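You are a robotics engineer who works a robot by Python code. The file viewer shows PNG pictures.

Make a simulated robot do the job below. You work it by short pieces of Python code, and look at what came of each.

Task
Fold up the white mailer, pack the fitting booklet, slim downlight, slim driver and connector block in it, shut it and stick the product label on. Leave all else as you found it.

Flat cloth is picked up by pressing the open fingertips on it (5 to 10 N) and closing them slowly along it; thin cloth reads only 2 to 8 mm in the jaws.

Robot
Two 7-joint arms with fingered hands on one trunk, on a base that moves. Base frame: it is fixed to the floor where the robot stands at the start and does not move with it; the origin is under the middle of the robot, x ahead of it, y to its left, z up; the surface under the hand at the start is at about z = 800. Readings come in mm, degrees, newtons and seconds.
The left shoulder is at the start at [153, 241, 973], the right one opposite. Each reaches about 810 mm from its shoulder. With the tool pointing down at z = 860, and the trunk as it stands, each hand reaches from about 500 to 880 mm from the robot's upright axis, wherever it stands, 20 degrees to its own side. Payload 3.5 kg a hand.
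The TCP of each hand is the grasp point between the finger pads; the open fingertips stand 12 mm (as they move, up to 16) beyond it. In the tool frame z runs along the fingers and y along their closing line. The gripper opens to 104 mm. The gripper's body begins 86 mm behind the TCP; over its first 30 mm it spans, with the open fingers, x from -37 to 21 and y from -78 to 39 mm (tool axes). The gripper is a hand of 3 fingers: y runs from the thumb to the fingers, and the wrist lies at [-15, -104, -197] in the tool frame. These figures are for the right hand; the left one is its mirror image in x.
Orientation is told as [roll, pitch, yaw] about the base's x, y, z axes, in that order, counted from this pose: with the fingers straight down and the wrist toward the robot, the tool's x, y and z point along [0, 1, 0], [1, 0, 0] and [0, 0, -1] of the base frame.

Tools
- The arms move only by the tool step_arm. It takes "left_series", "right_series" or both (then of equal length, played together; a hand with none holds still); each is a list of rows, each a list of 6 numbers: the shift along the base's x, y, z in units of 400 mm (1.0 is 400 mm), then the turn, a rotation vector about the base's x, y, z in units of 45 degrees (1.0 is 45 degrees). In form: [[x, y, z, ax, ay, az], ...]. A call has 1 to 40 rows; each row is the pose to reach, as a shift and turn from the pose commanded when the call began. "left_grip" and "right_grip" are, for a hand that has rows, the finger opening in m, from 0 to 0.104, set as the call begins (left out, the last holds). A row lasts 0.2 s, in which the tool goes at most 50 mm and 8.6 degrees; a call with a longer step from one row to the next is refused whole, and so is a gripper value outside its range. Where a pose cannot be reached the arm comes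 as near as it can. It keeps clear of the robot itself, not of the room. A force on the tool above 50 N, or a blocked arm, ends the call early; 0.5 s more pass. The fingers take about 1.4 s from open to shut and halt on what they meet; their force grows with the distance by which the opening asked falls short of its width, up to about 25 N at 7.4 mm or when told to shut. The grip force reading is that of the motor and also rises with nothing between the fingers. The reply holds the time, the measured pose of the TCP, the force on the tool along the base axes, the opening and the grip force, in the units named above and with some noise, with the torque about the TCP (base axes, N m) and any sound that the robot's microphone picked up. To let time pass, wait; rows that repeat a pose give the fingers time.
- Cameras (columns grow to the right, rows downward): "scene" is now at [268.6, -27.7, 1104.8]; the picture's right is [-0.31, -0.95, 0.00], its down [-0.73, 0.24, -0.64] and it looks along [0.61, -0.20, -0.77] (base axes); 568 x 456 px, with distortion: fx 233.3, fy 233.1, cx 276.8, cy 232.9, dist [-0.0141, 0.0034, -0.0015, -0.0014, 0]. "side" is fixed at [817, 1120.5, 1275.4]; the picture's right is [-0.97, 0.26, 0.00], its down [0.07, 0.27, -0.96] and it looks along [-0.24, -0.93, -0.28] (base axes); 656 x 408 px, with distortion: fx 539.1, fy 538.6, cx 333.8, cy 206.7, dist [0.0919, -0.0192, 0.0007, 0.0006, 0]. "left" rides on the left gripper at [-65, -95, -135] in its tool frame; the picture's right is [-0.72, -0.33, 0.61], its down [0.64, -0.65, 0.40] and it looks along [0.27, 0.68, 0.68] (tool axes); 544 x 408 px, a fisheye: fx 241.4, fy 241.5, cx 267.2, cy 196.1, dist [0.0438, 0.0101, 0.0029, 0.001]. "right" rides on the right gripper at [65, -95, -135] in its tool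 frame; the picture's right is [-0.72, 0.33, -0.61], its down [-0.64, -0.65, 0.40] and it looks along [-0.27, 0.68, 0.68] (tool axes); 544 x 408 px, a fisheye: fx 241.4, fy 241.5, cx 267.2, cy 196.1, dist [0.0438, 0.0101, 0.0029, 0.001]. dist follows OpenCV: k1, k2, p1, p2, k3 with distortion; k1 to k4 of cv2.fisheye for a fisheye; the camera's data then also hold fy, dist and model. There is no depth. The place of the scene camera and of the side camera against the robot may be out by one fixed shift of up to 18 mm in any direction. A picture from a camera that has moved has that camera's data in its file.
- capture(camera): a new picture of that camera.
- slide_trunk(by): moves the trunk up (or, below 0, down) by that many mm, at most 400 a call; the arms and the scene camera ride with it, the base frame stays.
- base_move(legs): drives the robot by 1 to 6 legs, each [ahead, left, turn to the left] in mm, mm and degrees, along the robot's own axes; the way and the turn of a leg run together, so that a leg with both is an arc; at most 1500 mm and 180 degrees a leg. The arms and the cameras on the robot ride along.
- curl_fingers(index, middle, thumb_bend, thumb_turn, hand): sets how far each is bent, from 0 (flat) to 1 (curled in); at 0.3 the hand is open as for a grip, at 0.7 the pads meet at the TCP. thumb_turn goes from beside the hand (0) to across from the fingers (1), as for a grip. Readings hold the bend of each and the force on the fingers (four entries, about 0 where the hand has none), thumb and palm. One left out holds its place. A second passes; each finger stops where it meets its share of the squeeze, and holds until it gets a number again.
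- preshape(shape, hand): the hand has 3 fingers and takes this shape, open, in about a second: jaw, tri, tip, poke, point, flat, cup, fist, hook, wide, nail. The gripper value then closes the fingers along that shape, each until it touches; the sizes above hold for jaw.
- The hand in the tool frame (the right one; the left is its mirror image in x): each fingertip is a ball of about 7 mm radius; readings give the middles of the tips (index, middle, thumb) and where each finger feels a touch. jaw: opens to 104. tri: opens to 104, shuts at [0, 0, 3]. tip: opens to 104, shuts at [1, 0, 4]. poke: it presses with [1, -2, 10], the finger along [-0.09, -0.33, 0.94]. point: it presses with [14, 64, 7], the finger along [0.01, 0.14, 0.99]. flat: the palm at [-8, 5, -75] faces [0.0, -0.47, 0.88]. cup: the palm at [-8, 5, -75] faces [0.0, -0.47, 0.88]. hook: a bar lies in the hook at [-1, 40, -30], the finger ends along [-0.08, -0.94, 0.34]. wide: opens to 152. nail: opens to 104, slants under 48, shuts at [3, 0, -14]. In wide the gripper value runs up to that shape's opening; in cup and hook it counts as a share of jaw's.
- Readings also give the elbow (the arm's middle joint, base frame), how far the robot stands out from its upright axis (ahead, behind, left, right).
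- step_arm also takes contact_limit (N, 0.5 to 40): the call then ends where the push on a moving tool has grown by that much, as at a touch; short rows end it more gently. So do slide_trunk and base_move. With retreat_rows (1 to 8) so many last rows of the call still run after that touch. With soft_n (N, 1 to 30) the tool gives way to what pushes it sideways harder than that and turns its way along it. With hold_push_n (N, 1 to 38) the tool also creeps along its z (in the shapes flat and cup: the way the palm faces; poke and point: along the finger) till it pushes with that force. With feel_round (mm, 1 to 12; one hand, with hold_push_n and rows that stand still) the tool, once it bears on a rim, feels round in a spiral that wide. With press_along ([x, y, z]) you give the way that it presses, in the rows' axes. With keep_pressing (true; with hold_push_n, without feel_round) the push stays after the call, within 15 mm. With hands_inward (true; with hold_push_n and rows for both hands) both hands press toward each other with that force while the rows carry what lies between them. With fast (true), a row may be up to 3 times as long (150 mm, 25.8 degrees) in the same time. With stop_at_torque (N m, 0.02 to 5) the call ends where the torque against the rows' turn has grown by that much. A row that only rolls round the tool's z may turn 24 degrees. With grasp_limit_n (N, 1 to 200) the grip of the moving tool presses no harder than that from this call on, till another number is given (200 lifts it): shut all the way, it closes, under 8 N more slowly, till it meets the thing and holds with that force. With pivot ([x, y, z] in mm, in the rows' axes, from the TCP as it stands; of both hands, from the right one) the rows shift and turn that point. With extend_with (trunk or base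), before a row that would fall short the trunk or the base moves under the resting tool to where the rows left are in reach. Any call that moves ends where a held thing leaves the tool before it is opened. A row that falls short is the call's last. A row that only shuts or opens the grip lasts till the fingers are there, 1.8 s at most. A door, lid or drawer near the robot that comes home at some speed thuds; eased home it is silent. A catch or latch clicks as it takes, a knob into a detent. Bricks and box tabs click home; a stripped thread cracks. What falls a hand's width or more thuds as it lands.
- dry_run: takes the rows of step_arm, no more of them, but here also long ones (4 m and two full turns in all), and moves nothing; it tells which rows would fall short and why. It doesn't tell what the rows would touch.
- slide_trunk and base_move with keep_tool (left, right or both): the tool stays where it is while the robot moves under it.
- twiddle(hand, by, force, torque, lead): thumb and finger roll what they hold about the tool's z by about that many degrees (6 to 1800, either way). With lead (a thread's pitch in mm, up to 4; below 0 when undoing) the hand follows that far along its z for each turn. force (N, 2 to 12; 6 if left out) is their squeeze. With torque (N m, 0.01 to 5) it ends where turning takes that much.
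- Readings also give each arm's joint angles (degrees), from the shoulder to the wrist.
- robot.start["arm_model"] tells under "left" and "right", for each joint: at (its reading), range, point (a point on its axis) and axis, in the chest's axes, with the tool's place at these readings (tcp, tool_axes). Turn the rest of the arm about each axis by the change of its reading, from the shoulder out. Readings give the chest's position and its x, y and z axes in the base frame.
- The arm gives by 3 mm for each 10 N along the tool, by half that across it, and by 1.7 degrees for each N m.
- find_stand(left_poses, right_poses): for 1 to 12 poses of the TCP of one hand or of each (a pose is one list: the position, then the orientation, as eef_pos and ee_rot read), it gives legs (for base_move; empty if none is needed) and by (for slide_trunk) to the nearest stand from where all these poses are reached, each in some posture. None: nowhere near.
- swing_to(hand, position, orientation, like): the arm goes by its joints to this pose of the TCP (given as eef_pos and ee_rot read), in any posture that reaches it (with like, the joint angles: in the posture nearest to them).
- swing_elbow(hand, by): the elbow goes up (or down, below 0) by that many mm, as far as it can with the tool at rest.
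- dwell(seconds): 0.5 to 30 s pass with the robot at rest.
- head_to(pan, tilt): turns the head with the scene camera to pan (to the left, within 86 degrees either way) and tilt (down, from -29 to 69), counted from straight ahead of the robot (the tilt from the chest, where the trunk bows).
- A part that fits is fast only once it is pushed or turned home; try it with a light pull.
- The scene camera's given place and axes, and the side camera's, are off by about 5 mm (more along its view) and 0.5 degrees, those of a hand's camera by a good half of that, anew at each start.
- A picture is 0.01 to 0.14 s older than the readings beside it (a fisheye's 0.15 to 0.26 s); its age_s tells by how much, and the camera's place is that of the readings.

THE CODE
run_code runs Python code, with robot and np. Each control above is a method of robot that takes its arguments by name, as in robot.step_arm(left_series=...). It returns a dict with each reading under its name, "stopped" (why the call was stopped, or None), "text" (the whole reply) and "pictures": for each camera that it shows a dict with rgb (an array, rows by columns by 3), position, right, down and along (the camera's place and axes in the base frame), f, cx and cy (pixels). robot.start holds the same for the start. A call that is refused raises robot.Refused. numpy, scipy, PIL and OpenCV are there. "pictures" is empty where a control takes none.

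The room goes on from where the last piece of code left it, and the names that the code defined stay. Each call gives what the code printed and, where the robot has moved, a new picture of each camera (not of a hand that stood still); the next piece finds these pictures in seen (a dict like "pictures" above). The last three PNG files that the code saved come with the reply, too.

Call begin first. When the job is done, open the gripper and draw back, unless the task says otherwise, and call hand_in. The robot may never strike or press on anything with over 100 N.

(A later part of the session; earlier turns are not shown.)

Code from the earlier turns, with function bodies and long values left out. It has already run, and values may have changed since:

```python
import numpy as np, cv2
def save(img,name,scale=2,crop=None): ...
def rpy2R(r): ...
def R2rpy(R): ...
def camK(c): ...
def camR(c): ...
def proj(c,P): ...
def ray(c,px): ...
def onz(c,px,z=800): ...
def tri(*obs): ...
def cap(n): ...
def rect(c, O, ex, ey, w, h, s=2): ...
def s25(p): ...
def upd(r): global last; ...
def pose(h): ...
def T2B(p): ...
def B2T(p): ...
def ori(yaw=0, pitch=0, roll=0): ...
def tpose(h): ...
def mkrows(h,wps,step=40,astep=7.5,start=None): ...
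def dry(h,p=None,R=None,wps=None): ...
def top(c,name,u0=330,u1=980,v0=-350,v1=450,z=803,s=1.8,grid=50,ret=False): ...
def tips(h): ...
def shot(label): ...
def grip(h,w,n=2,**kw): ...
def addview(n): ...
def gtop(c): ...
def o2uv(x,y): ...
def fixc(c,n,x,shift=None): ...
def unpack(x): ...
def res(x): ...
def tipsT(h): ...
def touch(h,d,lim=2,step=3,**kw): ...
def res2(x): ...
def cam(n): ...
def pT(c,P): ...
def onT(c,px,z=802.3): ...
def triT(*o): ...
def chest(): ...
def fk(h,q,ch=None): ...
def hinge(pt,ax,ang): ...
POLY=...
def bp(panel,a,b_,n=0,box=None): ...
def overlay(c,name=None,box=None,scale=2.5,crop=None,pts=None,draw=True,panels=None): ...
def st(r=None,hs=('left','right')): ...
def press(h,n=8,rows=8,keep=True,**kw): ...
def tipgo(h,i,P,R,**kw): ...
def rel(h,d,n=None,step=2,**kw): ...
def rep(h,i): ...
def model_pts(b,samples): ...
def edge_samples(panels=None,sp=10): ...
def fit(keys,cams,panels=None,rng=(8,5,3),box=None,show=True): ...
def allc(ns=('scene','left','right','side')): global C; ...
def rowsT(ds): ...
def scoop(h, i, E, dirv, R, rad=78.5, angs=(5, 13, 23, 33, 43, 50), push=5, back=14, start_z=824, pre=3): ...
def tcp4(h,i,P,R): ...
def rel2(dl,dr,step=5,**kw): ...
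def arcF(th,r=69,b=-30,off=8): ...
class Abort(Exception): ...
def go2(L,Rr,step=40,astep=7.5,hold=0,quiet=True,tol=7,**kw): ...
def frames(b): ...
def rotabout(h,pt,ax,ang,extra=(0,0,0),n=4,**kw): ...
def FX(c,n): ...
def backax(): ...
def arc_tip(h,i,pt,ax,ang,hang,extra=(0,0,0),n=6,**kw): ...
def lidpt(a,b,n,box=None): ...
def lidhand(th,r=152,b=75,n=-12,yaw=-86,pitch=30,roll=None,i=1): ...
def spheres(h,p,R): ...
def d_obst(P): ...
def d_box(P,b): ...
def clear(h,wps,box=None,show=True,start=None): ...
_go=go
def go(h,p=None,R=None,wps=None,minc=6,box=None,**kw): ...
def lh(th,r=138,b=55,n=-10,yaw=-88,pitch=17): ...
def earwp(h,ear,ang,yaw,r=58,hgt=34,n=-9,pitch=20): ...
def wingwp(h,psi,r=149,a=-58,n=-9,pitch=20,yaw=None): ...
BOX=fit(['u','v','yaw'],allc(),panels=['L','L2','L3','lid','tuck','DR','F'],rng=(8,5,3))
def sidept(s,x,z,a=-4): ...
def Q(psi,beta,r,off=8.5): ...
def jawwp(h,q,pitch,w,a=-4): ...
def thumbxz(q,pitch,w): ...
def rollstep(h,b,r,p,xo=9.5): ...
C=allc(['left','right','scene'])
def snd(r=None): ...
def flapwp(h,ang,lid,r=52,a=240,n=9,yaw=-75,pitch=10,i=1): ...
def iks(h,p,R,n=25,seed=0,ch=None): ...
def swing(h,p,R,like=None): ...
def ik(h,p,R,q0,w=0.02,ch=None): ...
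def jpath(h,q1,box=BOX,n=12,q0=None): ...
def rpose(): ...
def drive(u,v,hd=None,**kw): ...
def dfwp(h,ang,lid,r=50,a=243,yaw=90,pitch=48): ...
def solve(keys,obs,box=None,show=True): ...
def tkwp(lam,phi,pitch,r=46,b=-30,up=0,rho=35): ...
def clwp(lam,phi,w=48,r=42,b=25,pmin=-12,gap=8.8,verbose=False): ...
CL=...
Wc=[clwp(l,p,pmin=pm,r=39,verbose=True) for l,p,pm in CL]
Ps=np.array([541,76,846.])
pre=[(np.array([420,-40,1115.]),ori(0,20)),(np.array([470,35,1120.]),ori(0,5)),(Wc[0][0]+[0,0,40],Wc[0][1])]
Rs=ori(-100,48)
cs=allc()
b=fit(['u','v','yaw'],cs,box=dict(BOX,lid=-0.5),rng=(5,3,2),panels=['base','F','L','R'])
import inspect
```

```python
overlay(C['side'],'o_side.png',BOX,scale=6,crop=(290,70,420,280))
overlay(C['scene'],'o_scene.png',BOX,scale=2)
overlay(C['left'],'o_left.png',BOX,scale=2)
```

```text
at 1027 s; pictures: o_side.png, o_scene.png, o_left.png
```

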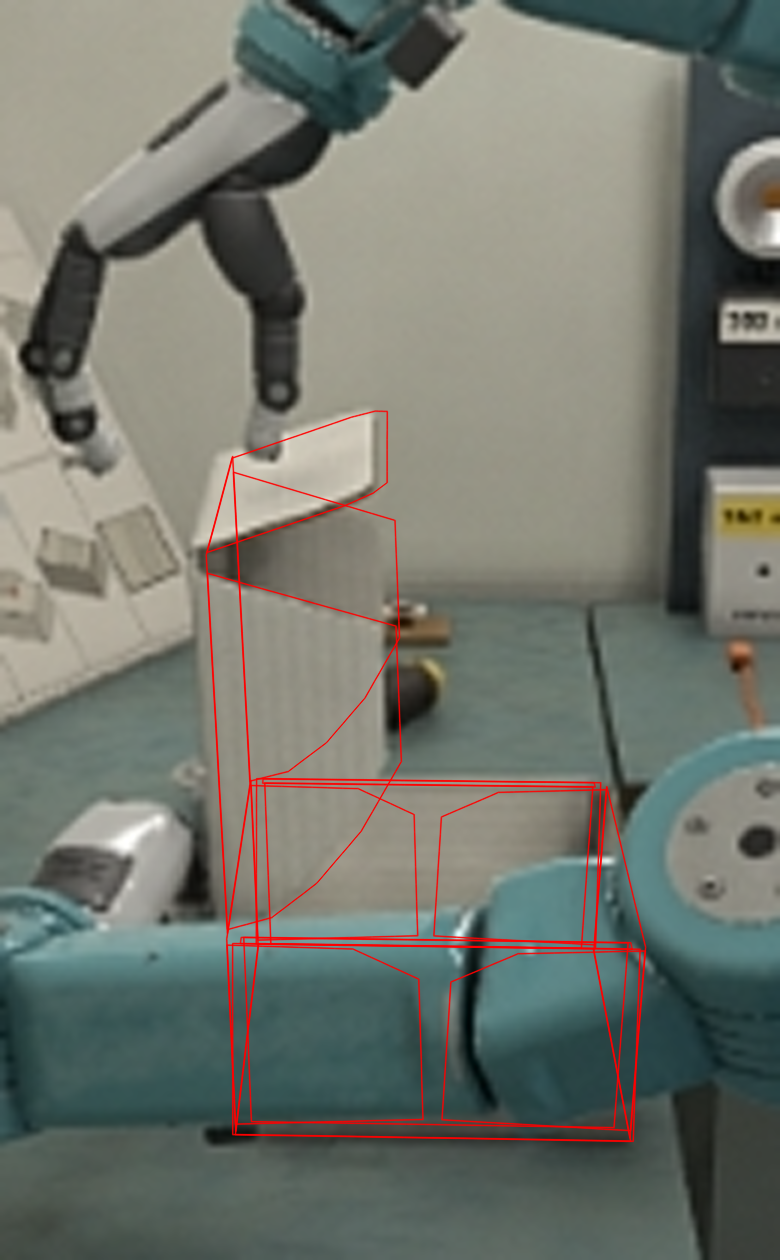

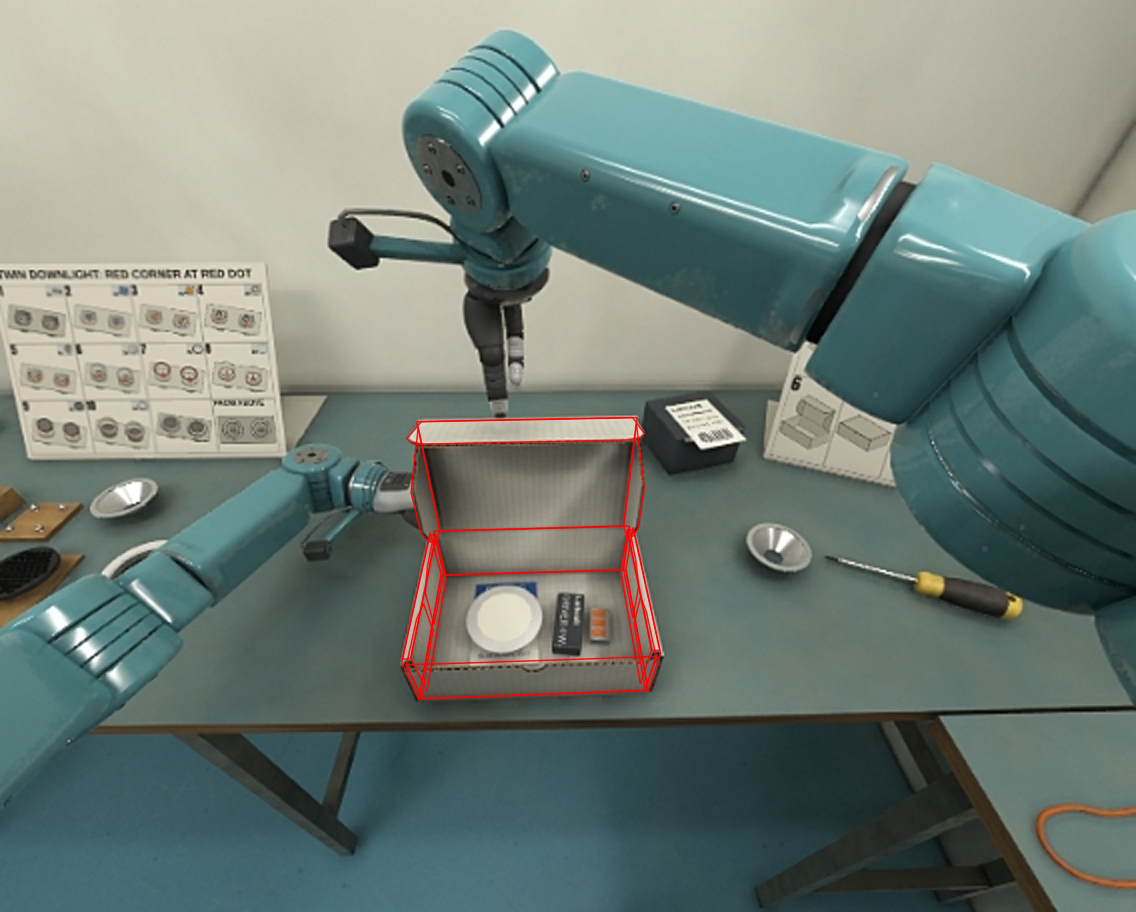

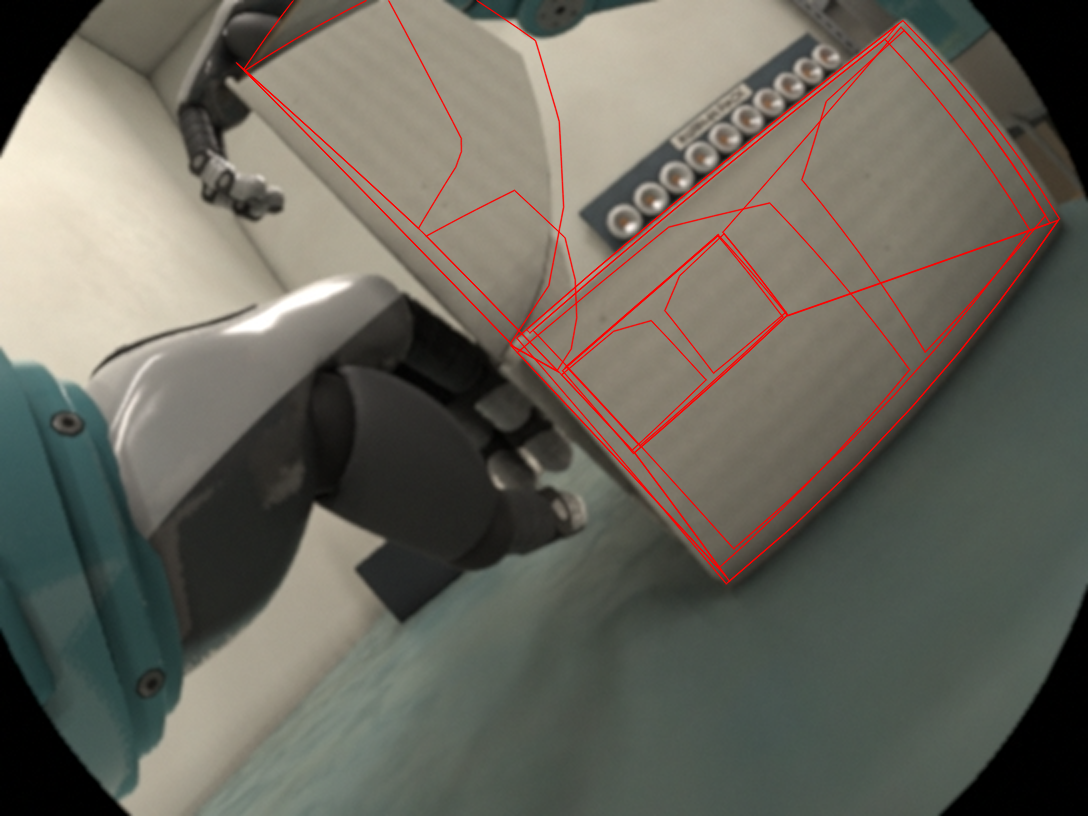

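```python
BOX.update(u=435.8,v=15.3,yaw=1.2,lid=-2.0)
CL=[(-2.3,60,-4),(-2,76,-5),(2,84,-6),(12,87,-9),(25,90,-12),(35,93,-12),(45,97,-12),(52,101,-12),(57,104,-12),(61,105,-12),(65,105,-12),(69,104,-12),(72,102,-12)]
Wc=[clwp(l,p,pmin=pm,r=39,b=25,verbose=True) for l,p,pm in CL]
print(dry('right',wps=Wc)['text'][:600])
print(tipsT('right'),tipsT('left'))
```

```text
(-2.3, 60) pitch -4 fgap 24 TCP [ 532.   42. 1060.] tip inside 114.2 above 191.7 thumb above wall 179
(-2, 76) pitch -5 fgap 17 TCP [ 524.   42. 1051.] tip inside 104.0 above 173.8 thumb above wall 170
(2, 84) pitch -6 fgap 15 TCP [ 510.   42. 1043.] tip inside 90.1 above 159.7 thumb above wall 163
(12, 87) pitch -9 fgap 11 TCP [ 482.   41. 1031.] tip inside 63.8 above 141.5 thumb above wall 152
(25, 90) pitch -12 fgap 3 TCP [ 450.   41. 1008.] tip inside 36.0 above 112.8 thumb above wall 132
(35, 93) pitch -6 fgap 0 TCP [430.  40. 991.] tip inside 20.5 above 86.5 thumb above wall 111
(45, 97) pitch 5 fgap -0 TCP [414.  40. 973.] tip inside 11.3 above 57.6 thumb above wall 87
(52, 101) pitch 12 fgap 0 TCP [405.  40. 958.] tip inside 9.8 above 36.4 thumb above wall 68
(57, 104) pitch 17 fgap 0 TCP [401.  40. 946.] tip inside 10.7 above 21.7 thumb above wall 55
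(61, 105) pitch 21 fgap 0 TCP [397.  39. 938.] tip inside 10.8 above 10.8 thumb above wall 44
(65, 105) pitch 25 fgap -0 TCP [393.  39. 930.] tip inside 10.4 above 0.4 thumb above wall 34
(69, 104) pitch 29 fgap -0 TCP [389.  39. 921.] tip inside 9.6 above -9.8 thumb above wall 23
(72, 102) pitch 32 fgap 0 TCP [386.  39. 915.] tip inside 7.9 above -17.2 thumb above wall 16
right hand would fall short: row 14 (row 14: the arm would meet the robot's body; short by 4.0 mm and 2.0 degrees; the last pose is in reach with the trunk moved by 50.0 mm; with extend_with the robot looks for a place from which the rows are in reach)
right fingertips at the last pose, as now bent (base frame): [[409.0, -84.0, 930.0], [405.0, -101.0, 930.0], [356.0, -74.0, 897.0]]
[[ 566.6   44.3 1051.1]
 [ 566.3   28.1 1051. ]
 [ 503.6   40.  1056.9]] [[530.8  66.4 849.4]
 [548.5  62.2 850.1]
 [540.1  80.6 833.2]]
at 1027 s; pictures: scene, side
```

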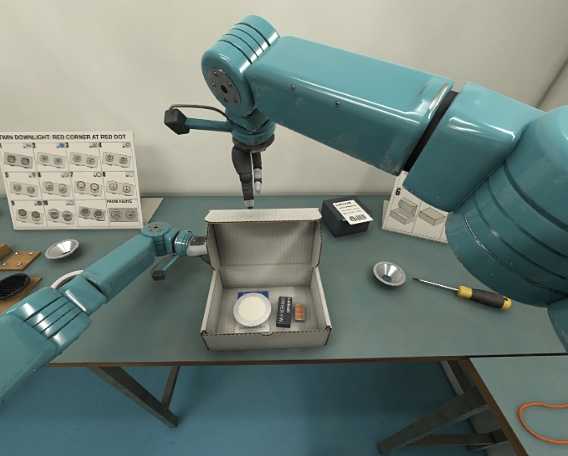

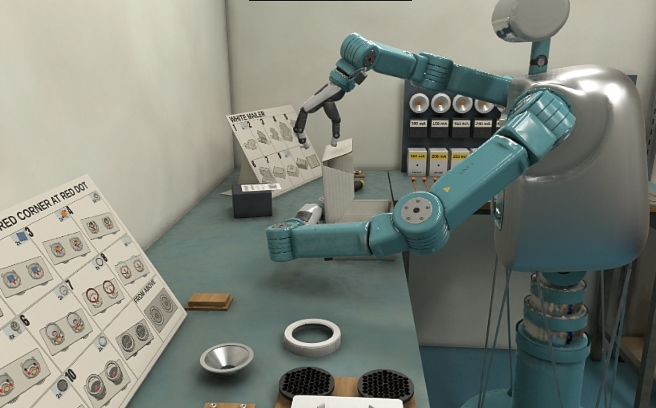

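```python
for b in (20,15,10,5):
    Wc=[clwp(l,p,pmin=pm,r=39,b=b) for l,p,pm in CL]
    print(b,dry('right',wps=Wc)['text'][:260].replace('\n',' | '))
st()
print([ (k,v) for k,v in POLY.items() if k in('tuck','DL','lid','F')])
```

```text
20 right hand would fall short: row 14 (row 14: the arm would meet the robot's body; short by 3.0 mm and 2.0 degrees; the last pose is in reach with the trunk moved by 50.0 mm; with extend_with the robot looks for a place from which the rows are in reach) | right f
15 right hand would fall short: row 14 (row 14: the arm would meet the robot's body; short by 3.0 mm and 2.0 degrees; the last pose is in reach with the trunk moved by 50.0 mm; with extend_with the robot looks for a place from which the rows are in reach) | right f
10 right hand would fall short: row 14 (row 14: the arm would meet the robot's body; short by 3.0 mm and 2.0 degrees; the last pose is in reach with the trunk moved by 50.0 mm; with extend_with the robot looks for a place from which the rows are in reach) | right f
5 every row is in reach | right fingertips at the last pose, as now bent (base frame): [[404.0, -103.0, 930.0], [399.0, -120.0, 930.0], [350.0, -94.0, 897.0]]
L [539.   75.1 844.4] z [-0.13, -0.74, -0.66] y [-0.12, -0.65, 0.75] F [ 0.5 -1.1  0.9] w 7.5 ff [0.0, 0.0, 0.1, 0.0, 0.0, 0.0] elb [327, 342, 962] q [53, 35, -37, 51, 135, -83, -99]
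R [ 535.9   39.2 1057.2] z [-0.07, 0.0, -1.0] y [1.0, -0.01, -0.07] F [ 0.6 -0.3 -0.5] w 48.4 ff [0.0, 0.0, 0.0, 0.1, 0.0, 0.0] elb [257, -172, 1210] q [117, -19, -85, 48, 75, -80, 53]
[('F', [(-77, -114.5), (-155.5, -114.5), (-155.5, 114.5), (-77, 114.5)]), ('lid', [(156.5, -107.5), (306, -107.5), (306, 107.5), (156.5, 107.5)]), ('tuck', [(306, -103), (361, -103), (372, -97), (377.5, -85), (377.5, 85), (372, 97), (361, 103), (306, 103)]), ('DL', [(158, 107.5), (162, 125), (175, 143), (195, 161), (222, 177.5), (275, 177.5), (299, 107.5)])]
at 1027 s; pictures: scene, side
```

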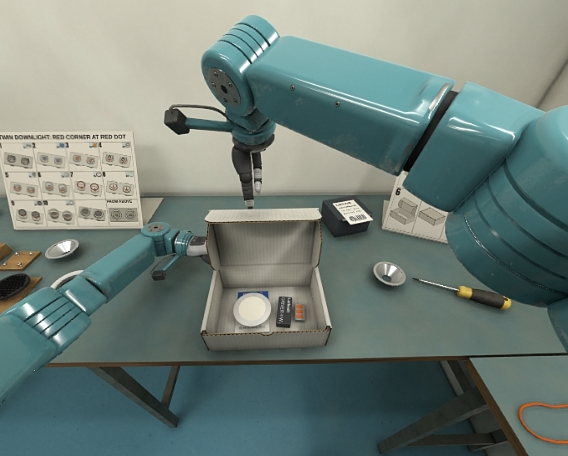

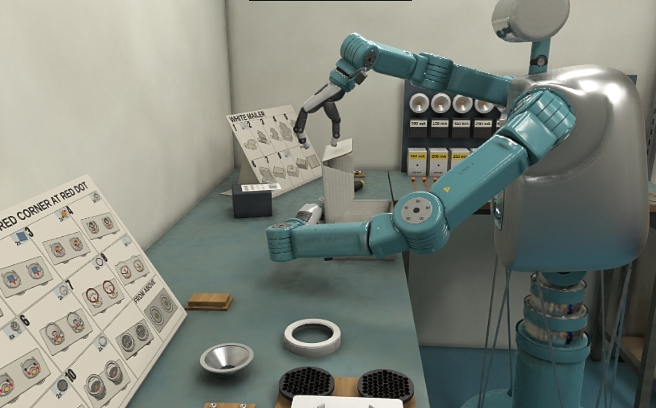

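```python
Wc=[clwp(l,p,pmin=pm,r=39,b=20) for l,p,pm in CL]
r=_go('right',wps=Wc[:3],step=6,astep=3,hold=2); st(r,('right',))
r=_go('right',wps=Wc[3:5],step=8,astep=3,hold=2); st(r)
allc(['scene','side','left','right'])
B1=dict(BOX,lid=25,tuck=90)
overlay(C['side'],'o_side.png',B1,scale=6,crop=(290,70,420,280))
overlay(C['scene'],'o_scene.png',B1,scale=5,crop=(170,170,370,370))
overlay(C['left'],'o_left.png',B1,scale=2)
```

```text
R [ 512.2   35.6 1046.8] z [-0.1, -0.0, -0.99] y [0.99, 0.02, -0.1] F [-0.1 -0.   0.1] w 48.3 ff [0.1, 0.0, 0.0, 0.0, 0.6, 0.0] elb [263, -200, 1215] q [118, -14, -88, 58, 79, -80, 58]
L [539.1  75.4 844.9] z [-0.13, -0.74, -0.66] y [-0.11, -0.65, 0.75] F [ 0.2 -0.2 -0.2] w 7.5 ff [0.0, 0.1, 0.0, 0.1, 0.0, 0.0] elb [325, 344, 961] q [54, 36, -37, 52, 136, -82, -98]
R [ 450.2   35.1 1007.2] z [-0.21, -0.0, -0.98] y [0.98, 0.02, -0.21] F [1.4 0.2 3. ] w 48.4 ff [0.1, 0.0, 0.0, 0.0, 2.3, 0.1] elb [263, -233, 1201] q [115, -8, -88, 76, 80, -83, 69]
at 1031 s; pictures: scene, right, side, o_side.png, o_scene.png, o_left.png
```

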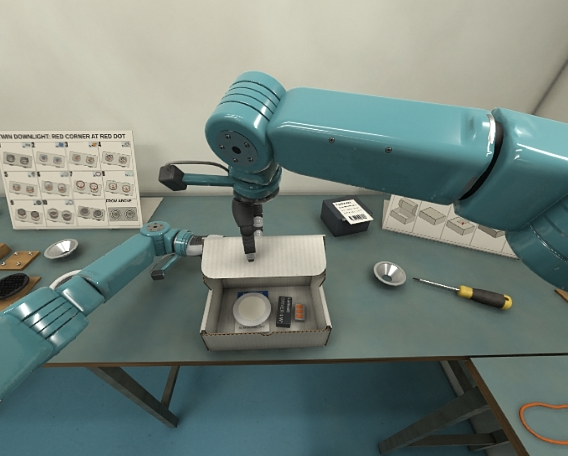

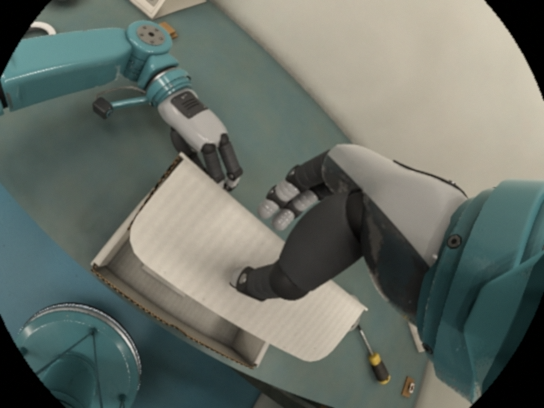

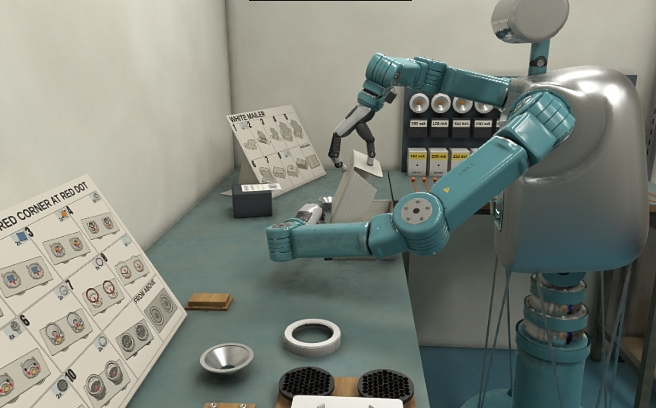

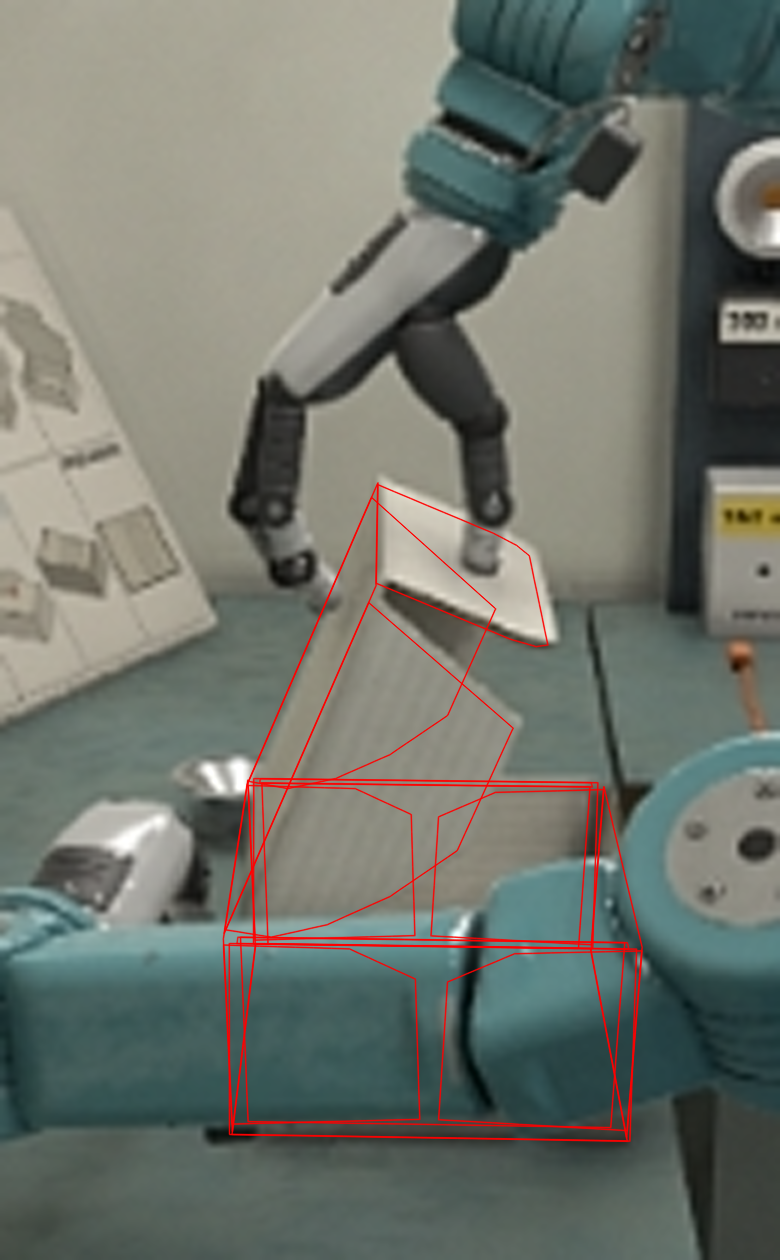

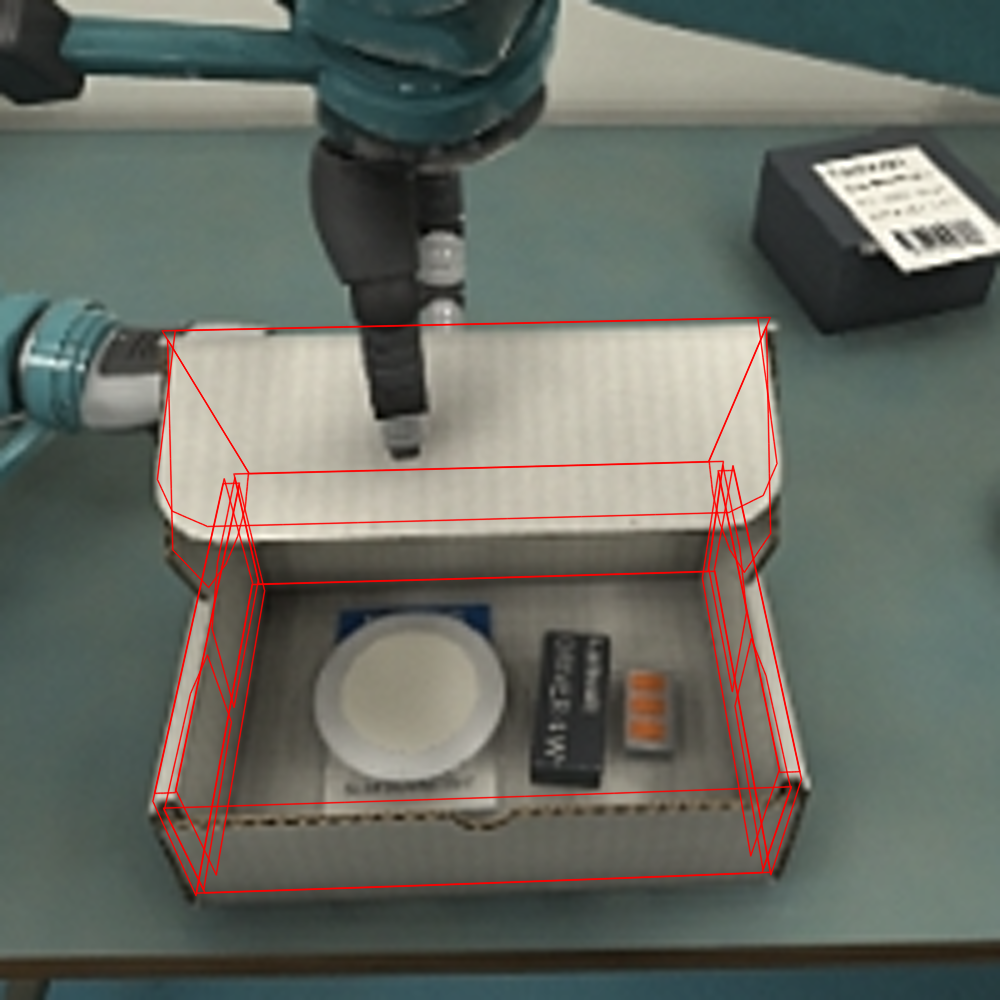

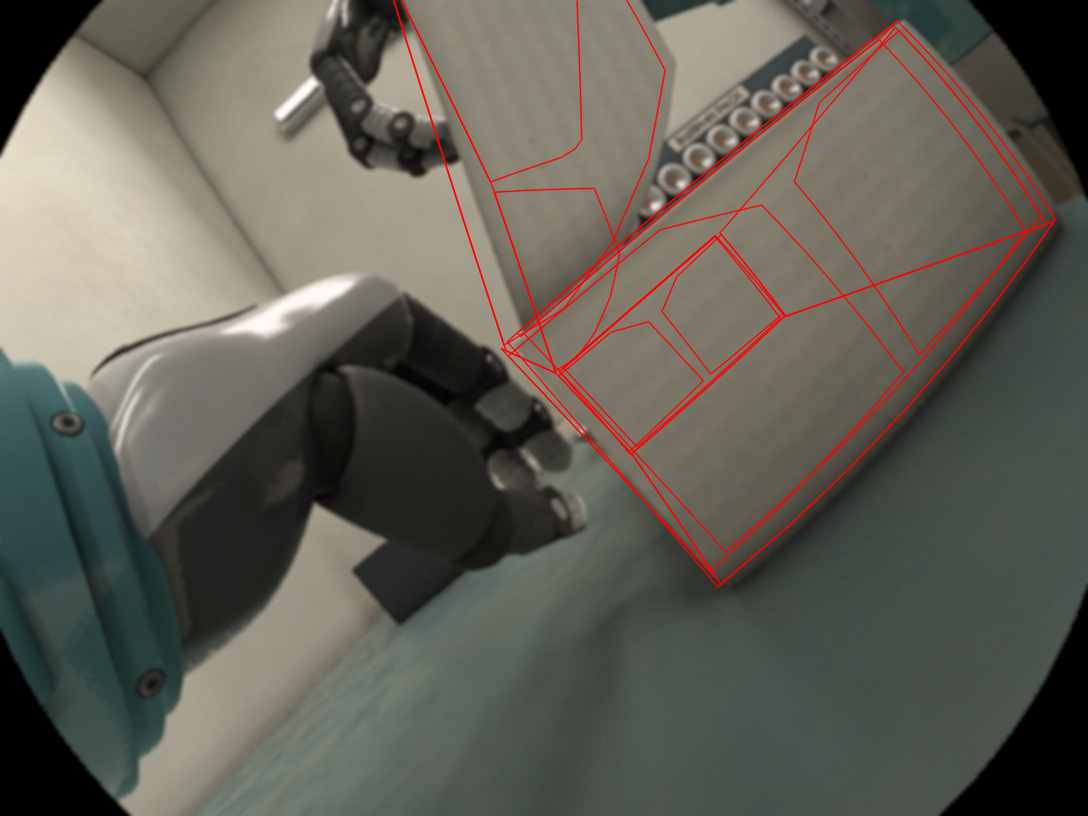

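```python
overlay(C['scene'],'o_scene.png',B1,scale=8,crop=(190,225,345,360),draw=False)
overlay(C['right'],'o_right.png',B1,scale=3.5,crop=(70,120,400,400),draw=False)
overlay(C['left'],'o_left.png',B1,scale=4,crop=(200,0,480,300),draw=False)
```

```text
at 1031 s; pictures: o_scene.png, o_right.png, o_left.png
```

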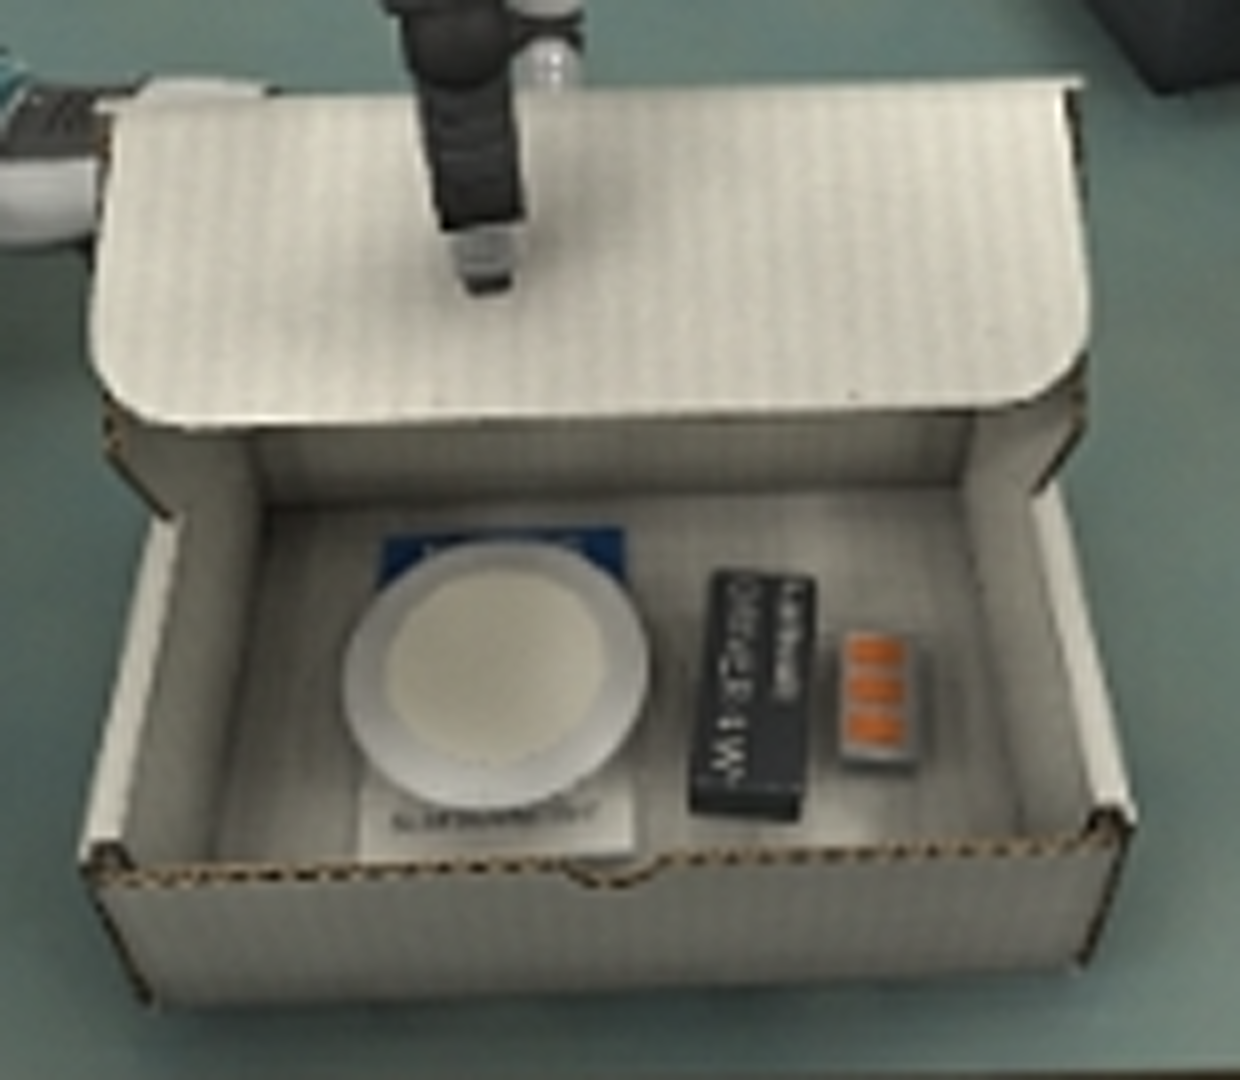

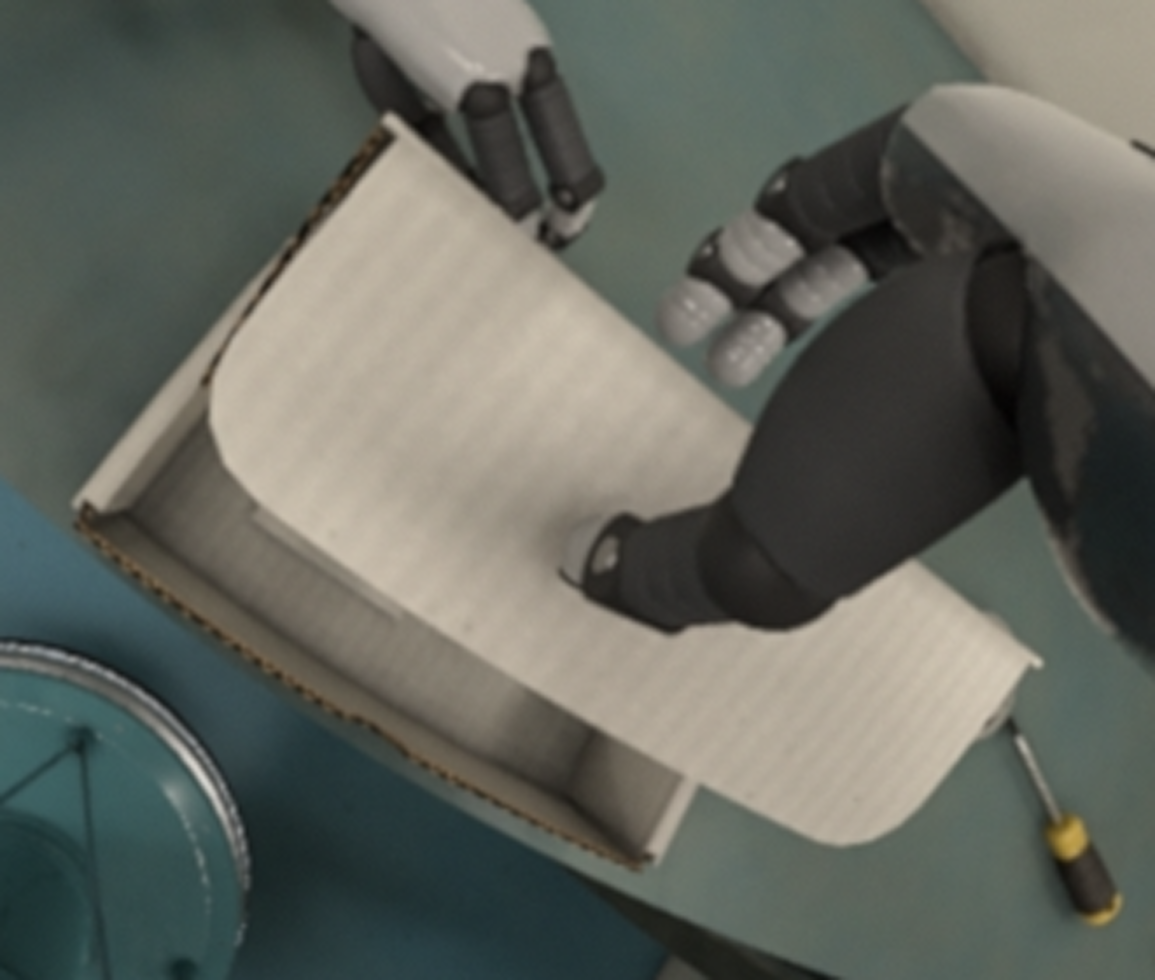

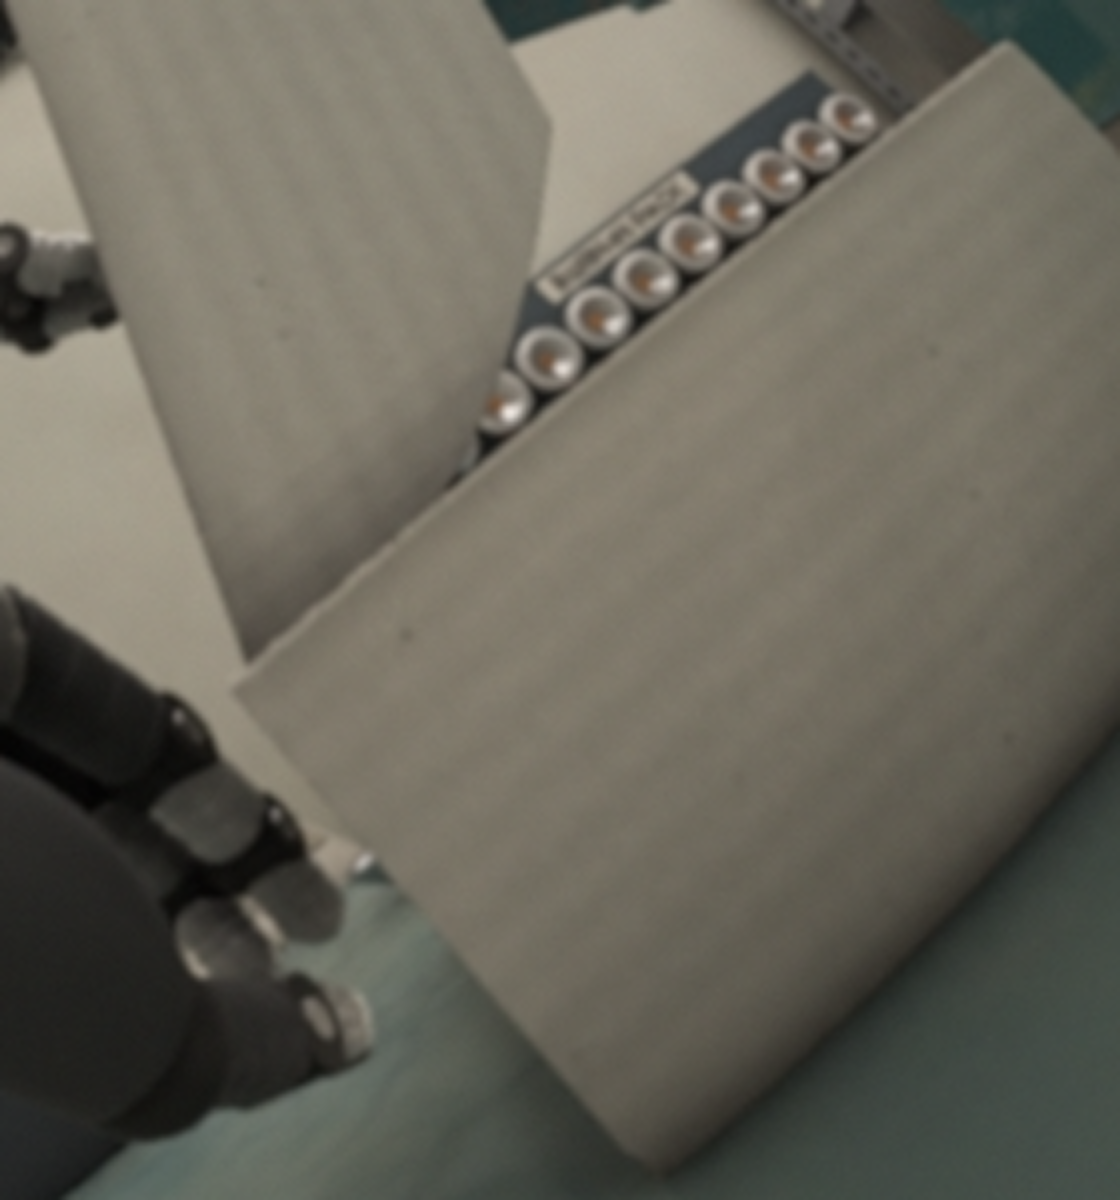

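```python
r=rel('left',(-16,0,0),step=1.5,contact_limit=1.5); st(r)
print(tipsT('left'))
allc(['scene','side','left','right'])
overlay(C['left'],'o_left.png',B1,scale=2)
overlay(C['scene'],'o_scene.png',B1,scale=8,crop=(190,225,345,360))
```

```text
STOPPED stopped in row 11 (left hand): the force on the tool changed by as much as was asked; the commanded 
STOPPED: stopped in row 11 (left hand): the force on the tool changed by as much as was asked; the commanded pose now lies on the row's line, as far along as the tool go
L [527.1  75.3 843.9] z [-0.13, -0.74, -0.66] y [-0.11, -0.65, 0.75] F [0.  0.5 0. ] w 8.2 ff [0.0, 0.0, 0.0, 0.0, 0.0, 0.0] elb [313, 357, 953] q [50, 38, -36, 58, 136, -80, -97]
R [ 449.8   35.2 1007.6] z [-0.2, -0.0, -0.98] y [0.98, 0.02, -0.2] F [-1.1  1.   2.4] w 48.3 ff [0.1, 0.0, 0.0, 0.0, 2.3, 0.1] elb [265, -230, 1203] q [115, -8, -88, 76, 80, -83, 69]
[[518.9  66.5 848.9]
 [536.6  62.4 849.6]
 [528.2  80.8 832.7]]
at 1034 s; pictures: scene, left, side, o_left.png, o_scene.png
```

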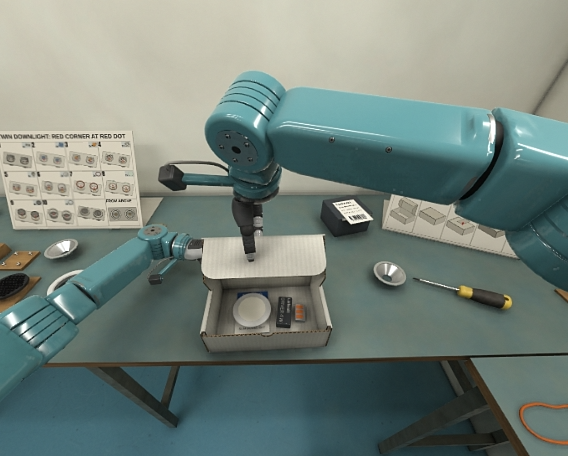

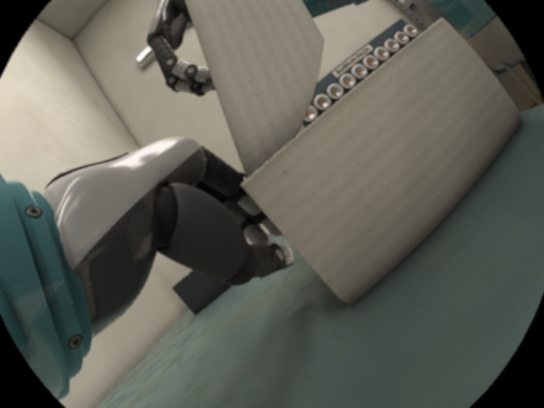

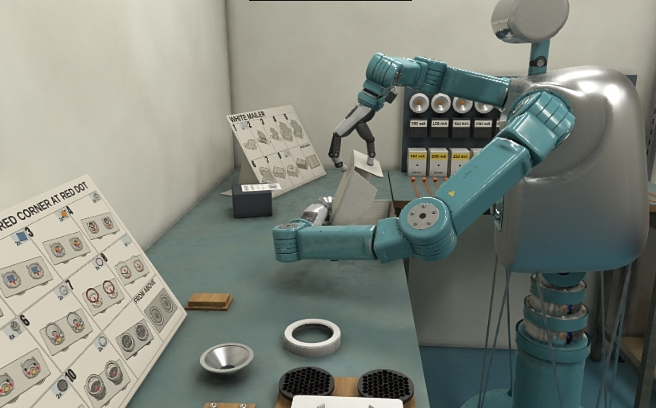

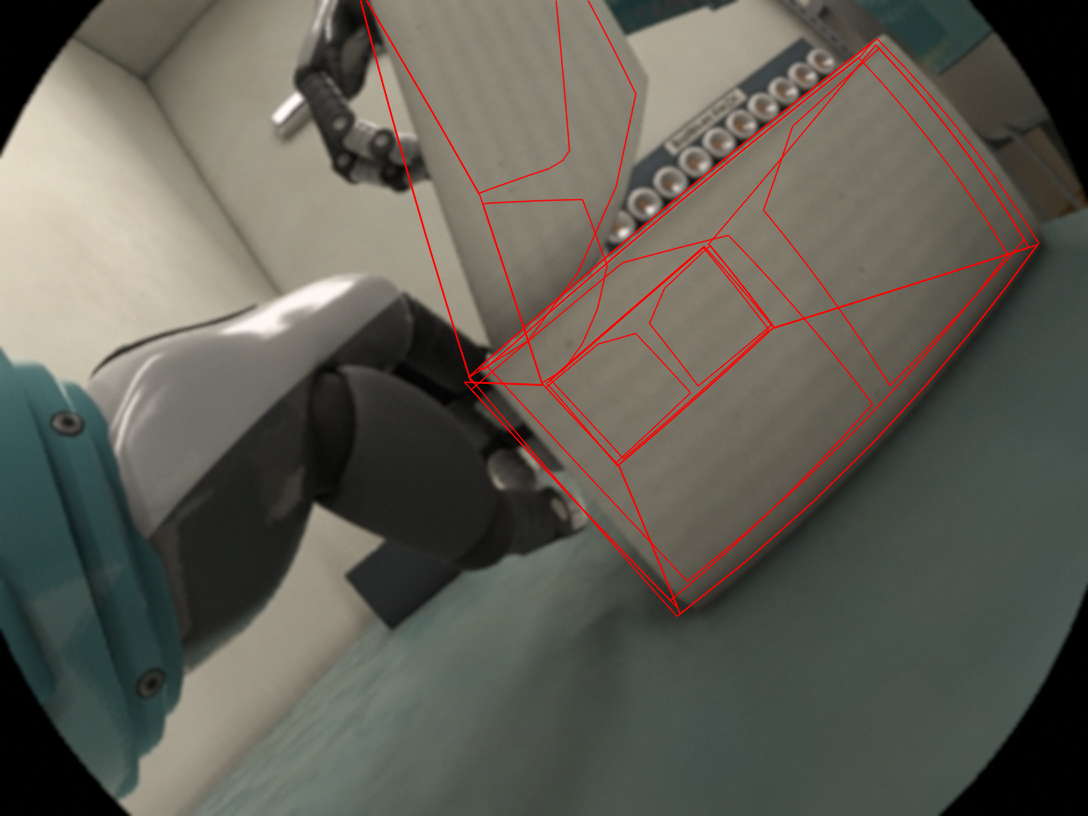

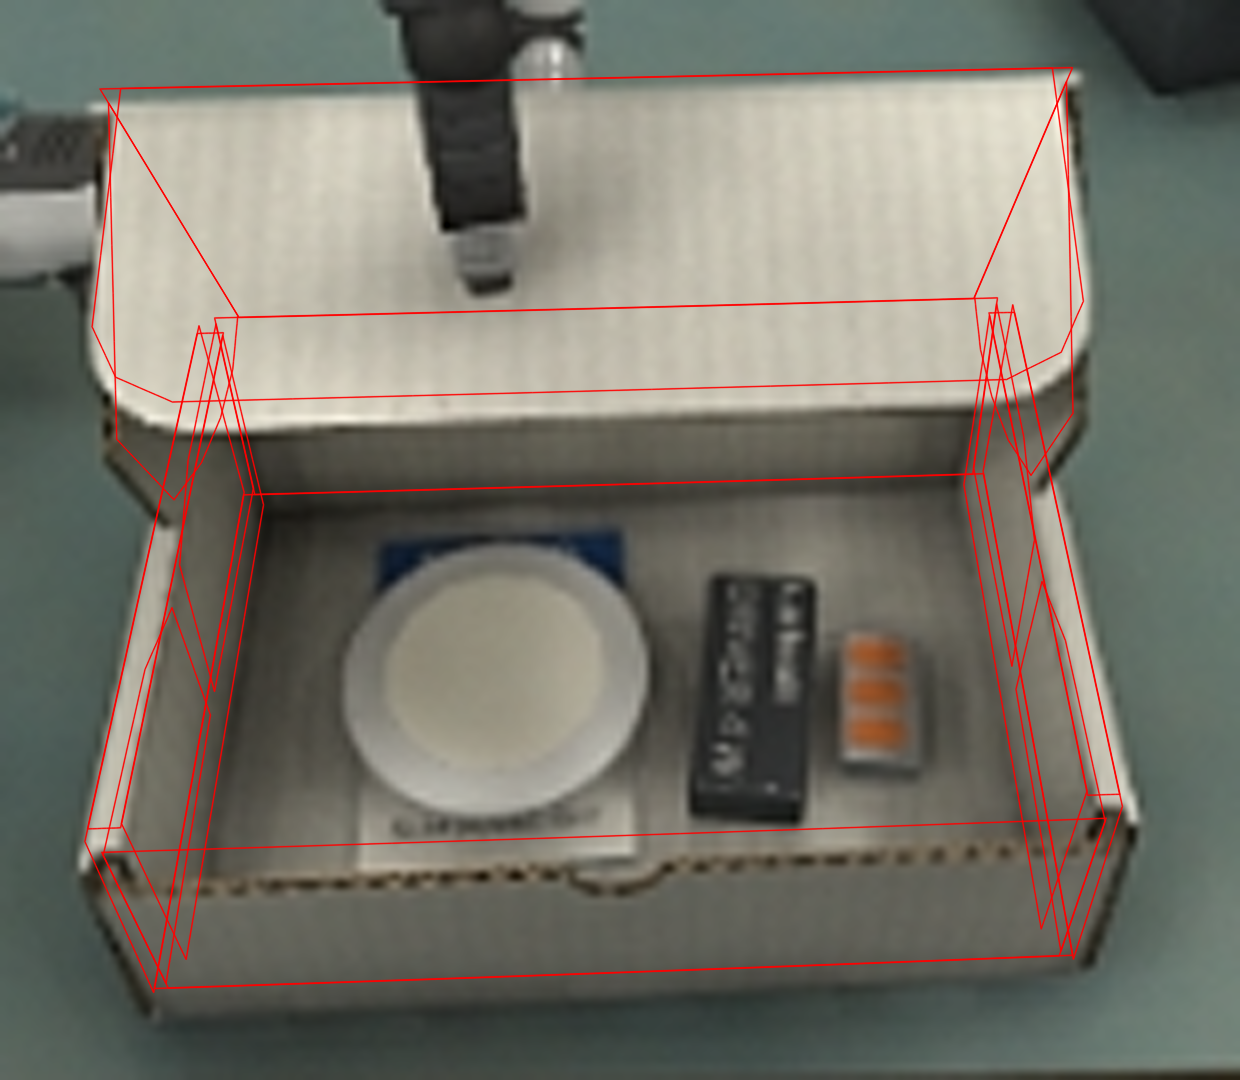

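```python
BOX.update(u=432.5,v=15.0,yaw=1.8,B=89,lid=25,tuck=88)
CL2=[(33,92,-12),(43,96,-12),(50,100,-12),(55,103,-12),(59,105,-12),(63,106,-12),(67,105,-12),(70,103,-12)]
Wc=[clwp(l,p,pmin=pm,r=39,b=20,verbose=True) for l,p,pm in CL2]
print(dry('right',wps=Wc)['text'][:400])
print(rpose())
```

```text
(33, 92) pitch -6 fgap 0 TCP [425.  35. 993.] tip inside 18.4 above 88.8 thumb above wall 113
(43, 96) pitch 4 fgap -0 TCP [409.  34. 974.] tip inside 8.8 above 59.8 thumb above wall 89
(50, 100) pitch 11 fgap -0 TCP [400.  34. 959.] tip inside 6.9 above 38.4 thumb above wall 70
(55, 103) pitch 17 fgap -0 TCP [395.  34. 948.] tip inside 7.6 above 23.5 thumb above wall 56
(59, 105) pitch 20 fgap 0 TCP [392.  34. 939.] tip inside 8.8 above 12.2 thumb above wall 45
(63, 106) pitch 24 fgap 0 TCP [389.  34. 930.] tip inside 9.6 above 1.5 thumb above wall 35
(67, 105) pitch 28 fgap 0 TCP [385.  34. 922.] tip inside 8.7 above -8.6 thumb above wall 25
(70, 103) pitch 32 fgap -0 TCP [382.  33. 916.] tip inside 6.9 above -16.1 thumb above wall 17
right hand would fall short: row 9 (row 9: the arm would meet the robot's body; short by 7.0 mm and 3.0 degrees; the last pose is in reach with the trunk moved by 50.0 mm; with extend_with the robot looks for a place from which the rows are in reach)
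right fingertips at the last pose, as now bent (base frame): [[403.0, -87.0, 927.0], [398.0, -103.0, 927.0], [349.0, -78.0, 895.0]]
(-48.45227113093353, 34.29267301122072, -15.840000000000003)
at 1034 s; pictures: scene, side
```

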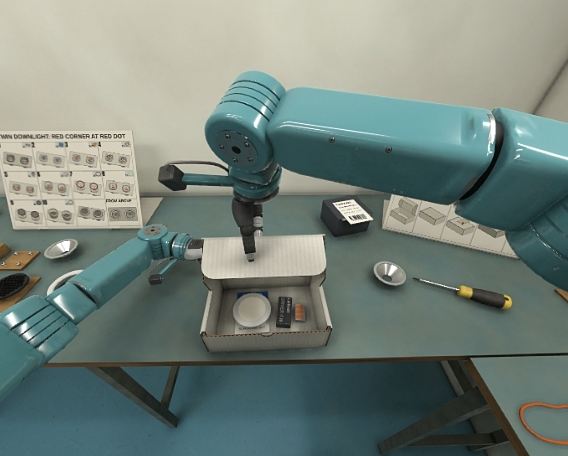

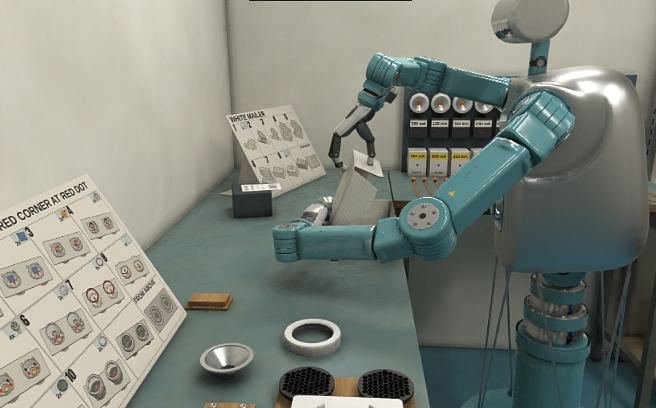

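```python
pL0=tpose('left')[0]; pR0=tpose('right')[0]
r=drive(-78,40,keep_tool='both')
print(tpose('left')[0]-pL0, tpose('right')[0]-pR0)
print(dry('right',wps=Wc)['text'][:400])
allc(['scene','side','left','right'])
overlay(C['left'],'o_left.png',BOX,scale=2)
overlay(C['right'],'o_right.png',BOX,scale=2)
```

```text
robot [-84.2  32.3 -15.9]
L [527.6  74.9 843.5] z [-0.13, -0.74, -0.66] y [-0.12, -0.65, 0.75] F [ 0.5 -0.6  0.2] w 8.2 ff [0.1, 0.0, 0.1, 0.0, 0.0, 0.0] elb [312, 328, 968] q [58, 32, -38, 42, 134, -86, -101]
R [ 450.1   34.9 1007.4] z [-0.2, -0.0, -0.98] y [0.98, 0.02, -0.2] F [ 0.1 -0.4  2.8] w 48.4 ff [0.0, 0.0, 0.1, 0.0, 2.5, 0.0] elb [236, -216, 1198] q [114, -11, -88, 67, 80, -82, 62]
[ 0.5 -0.4 -0.4] [ 0.3 -0.3 -0.2]
every row is in reach
right fingertips at the last pose, as now bent (base frame): [[402.0, -87.0, 928.0], [398.0, -103.0, 928.0], [349.0, -77.0, 896.0]]
at 1035 s; pictures: scene, side, o_left.png, o_right.png
```

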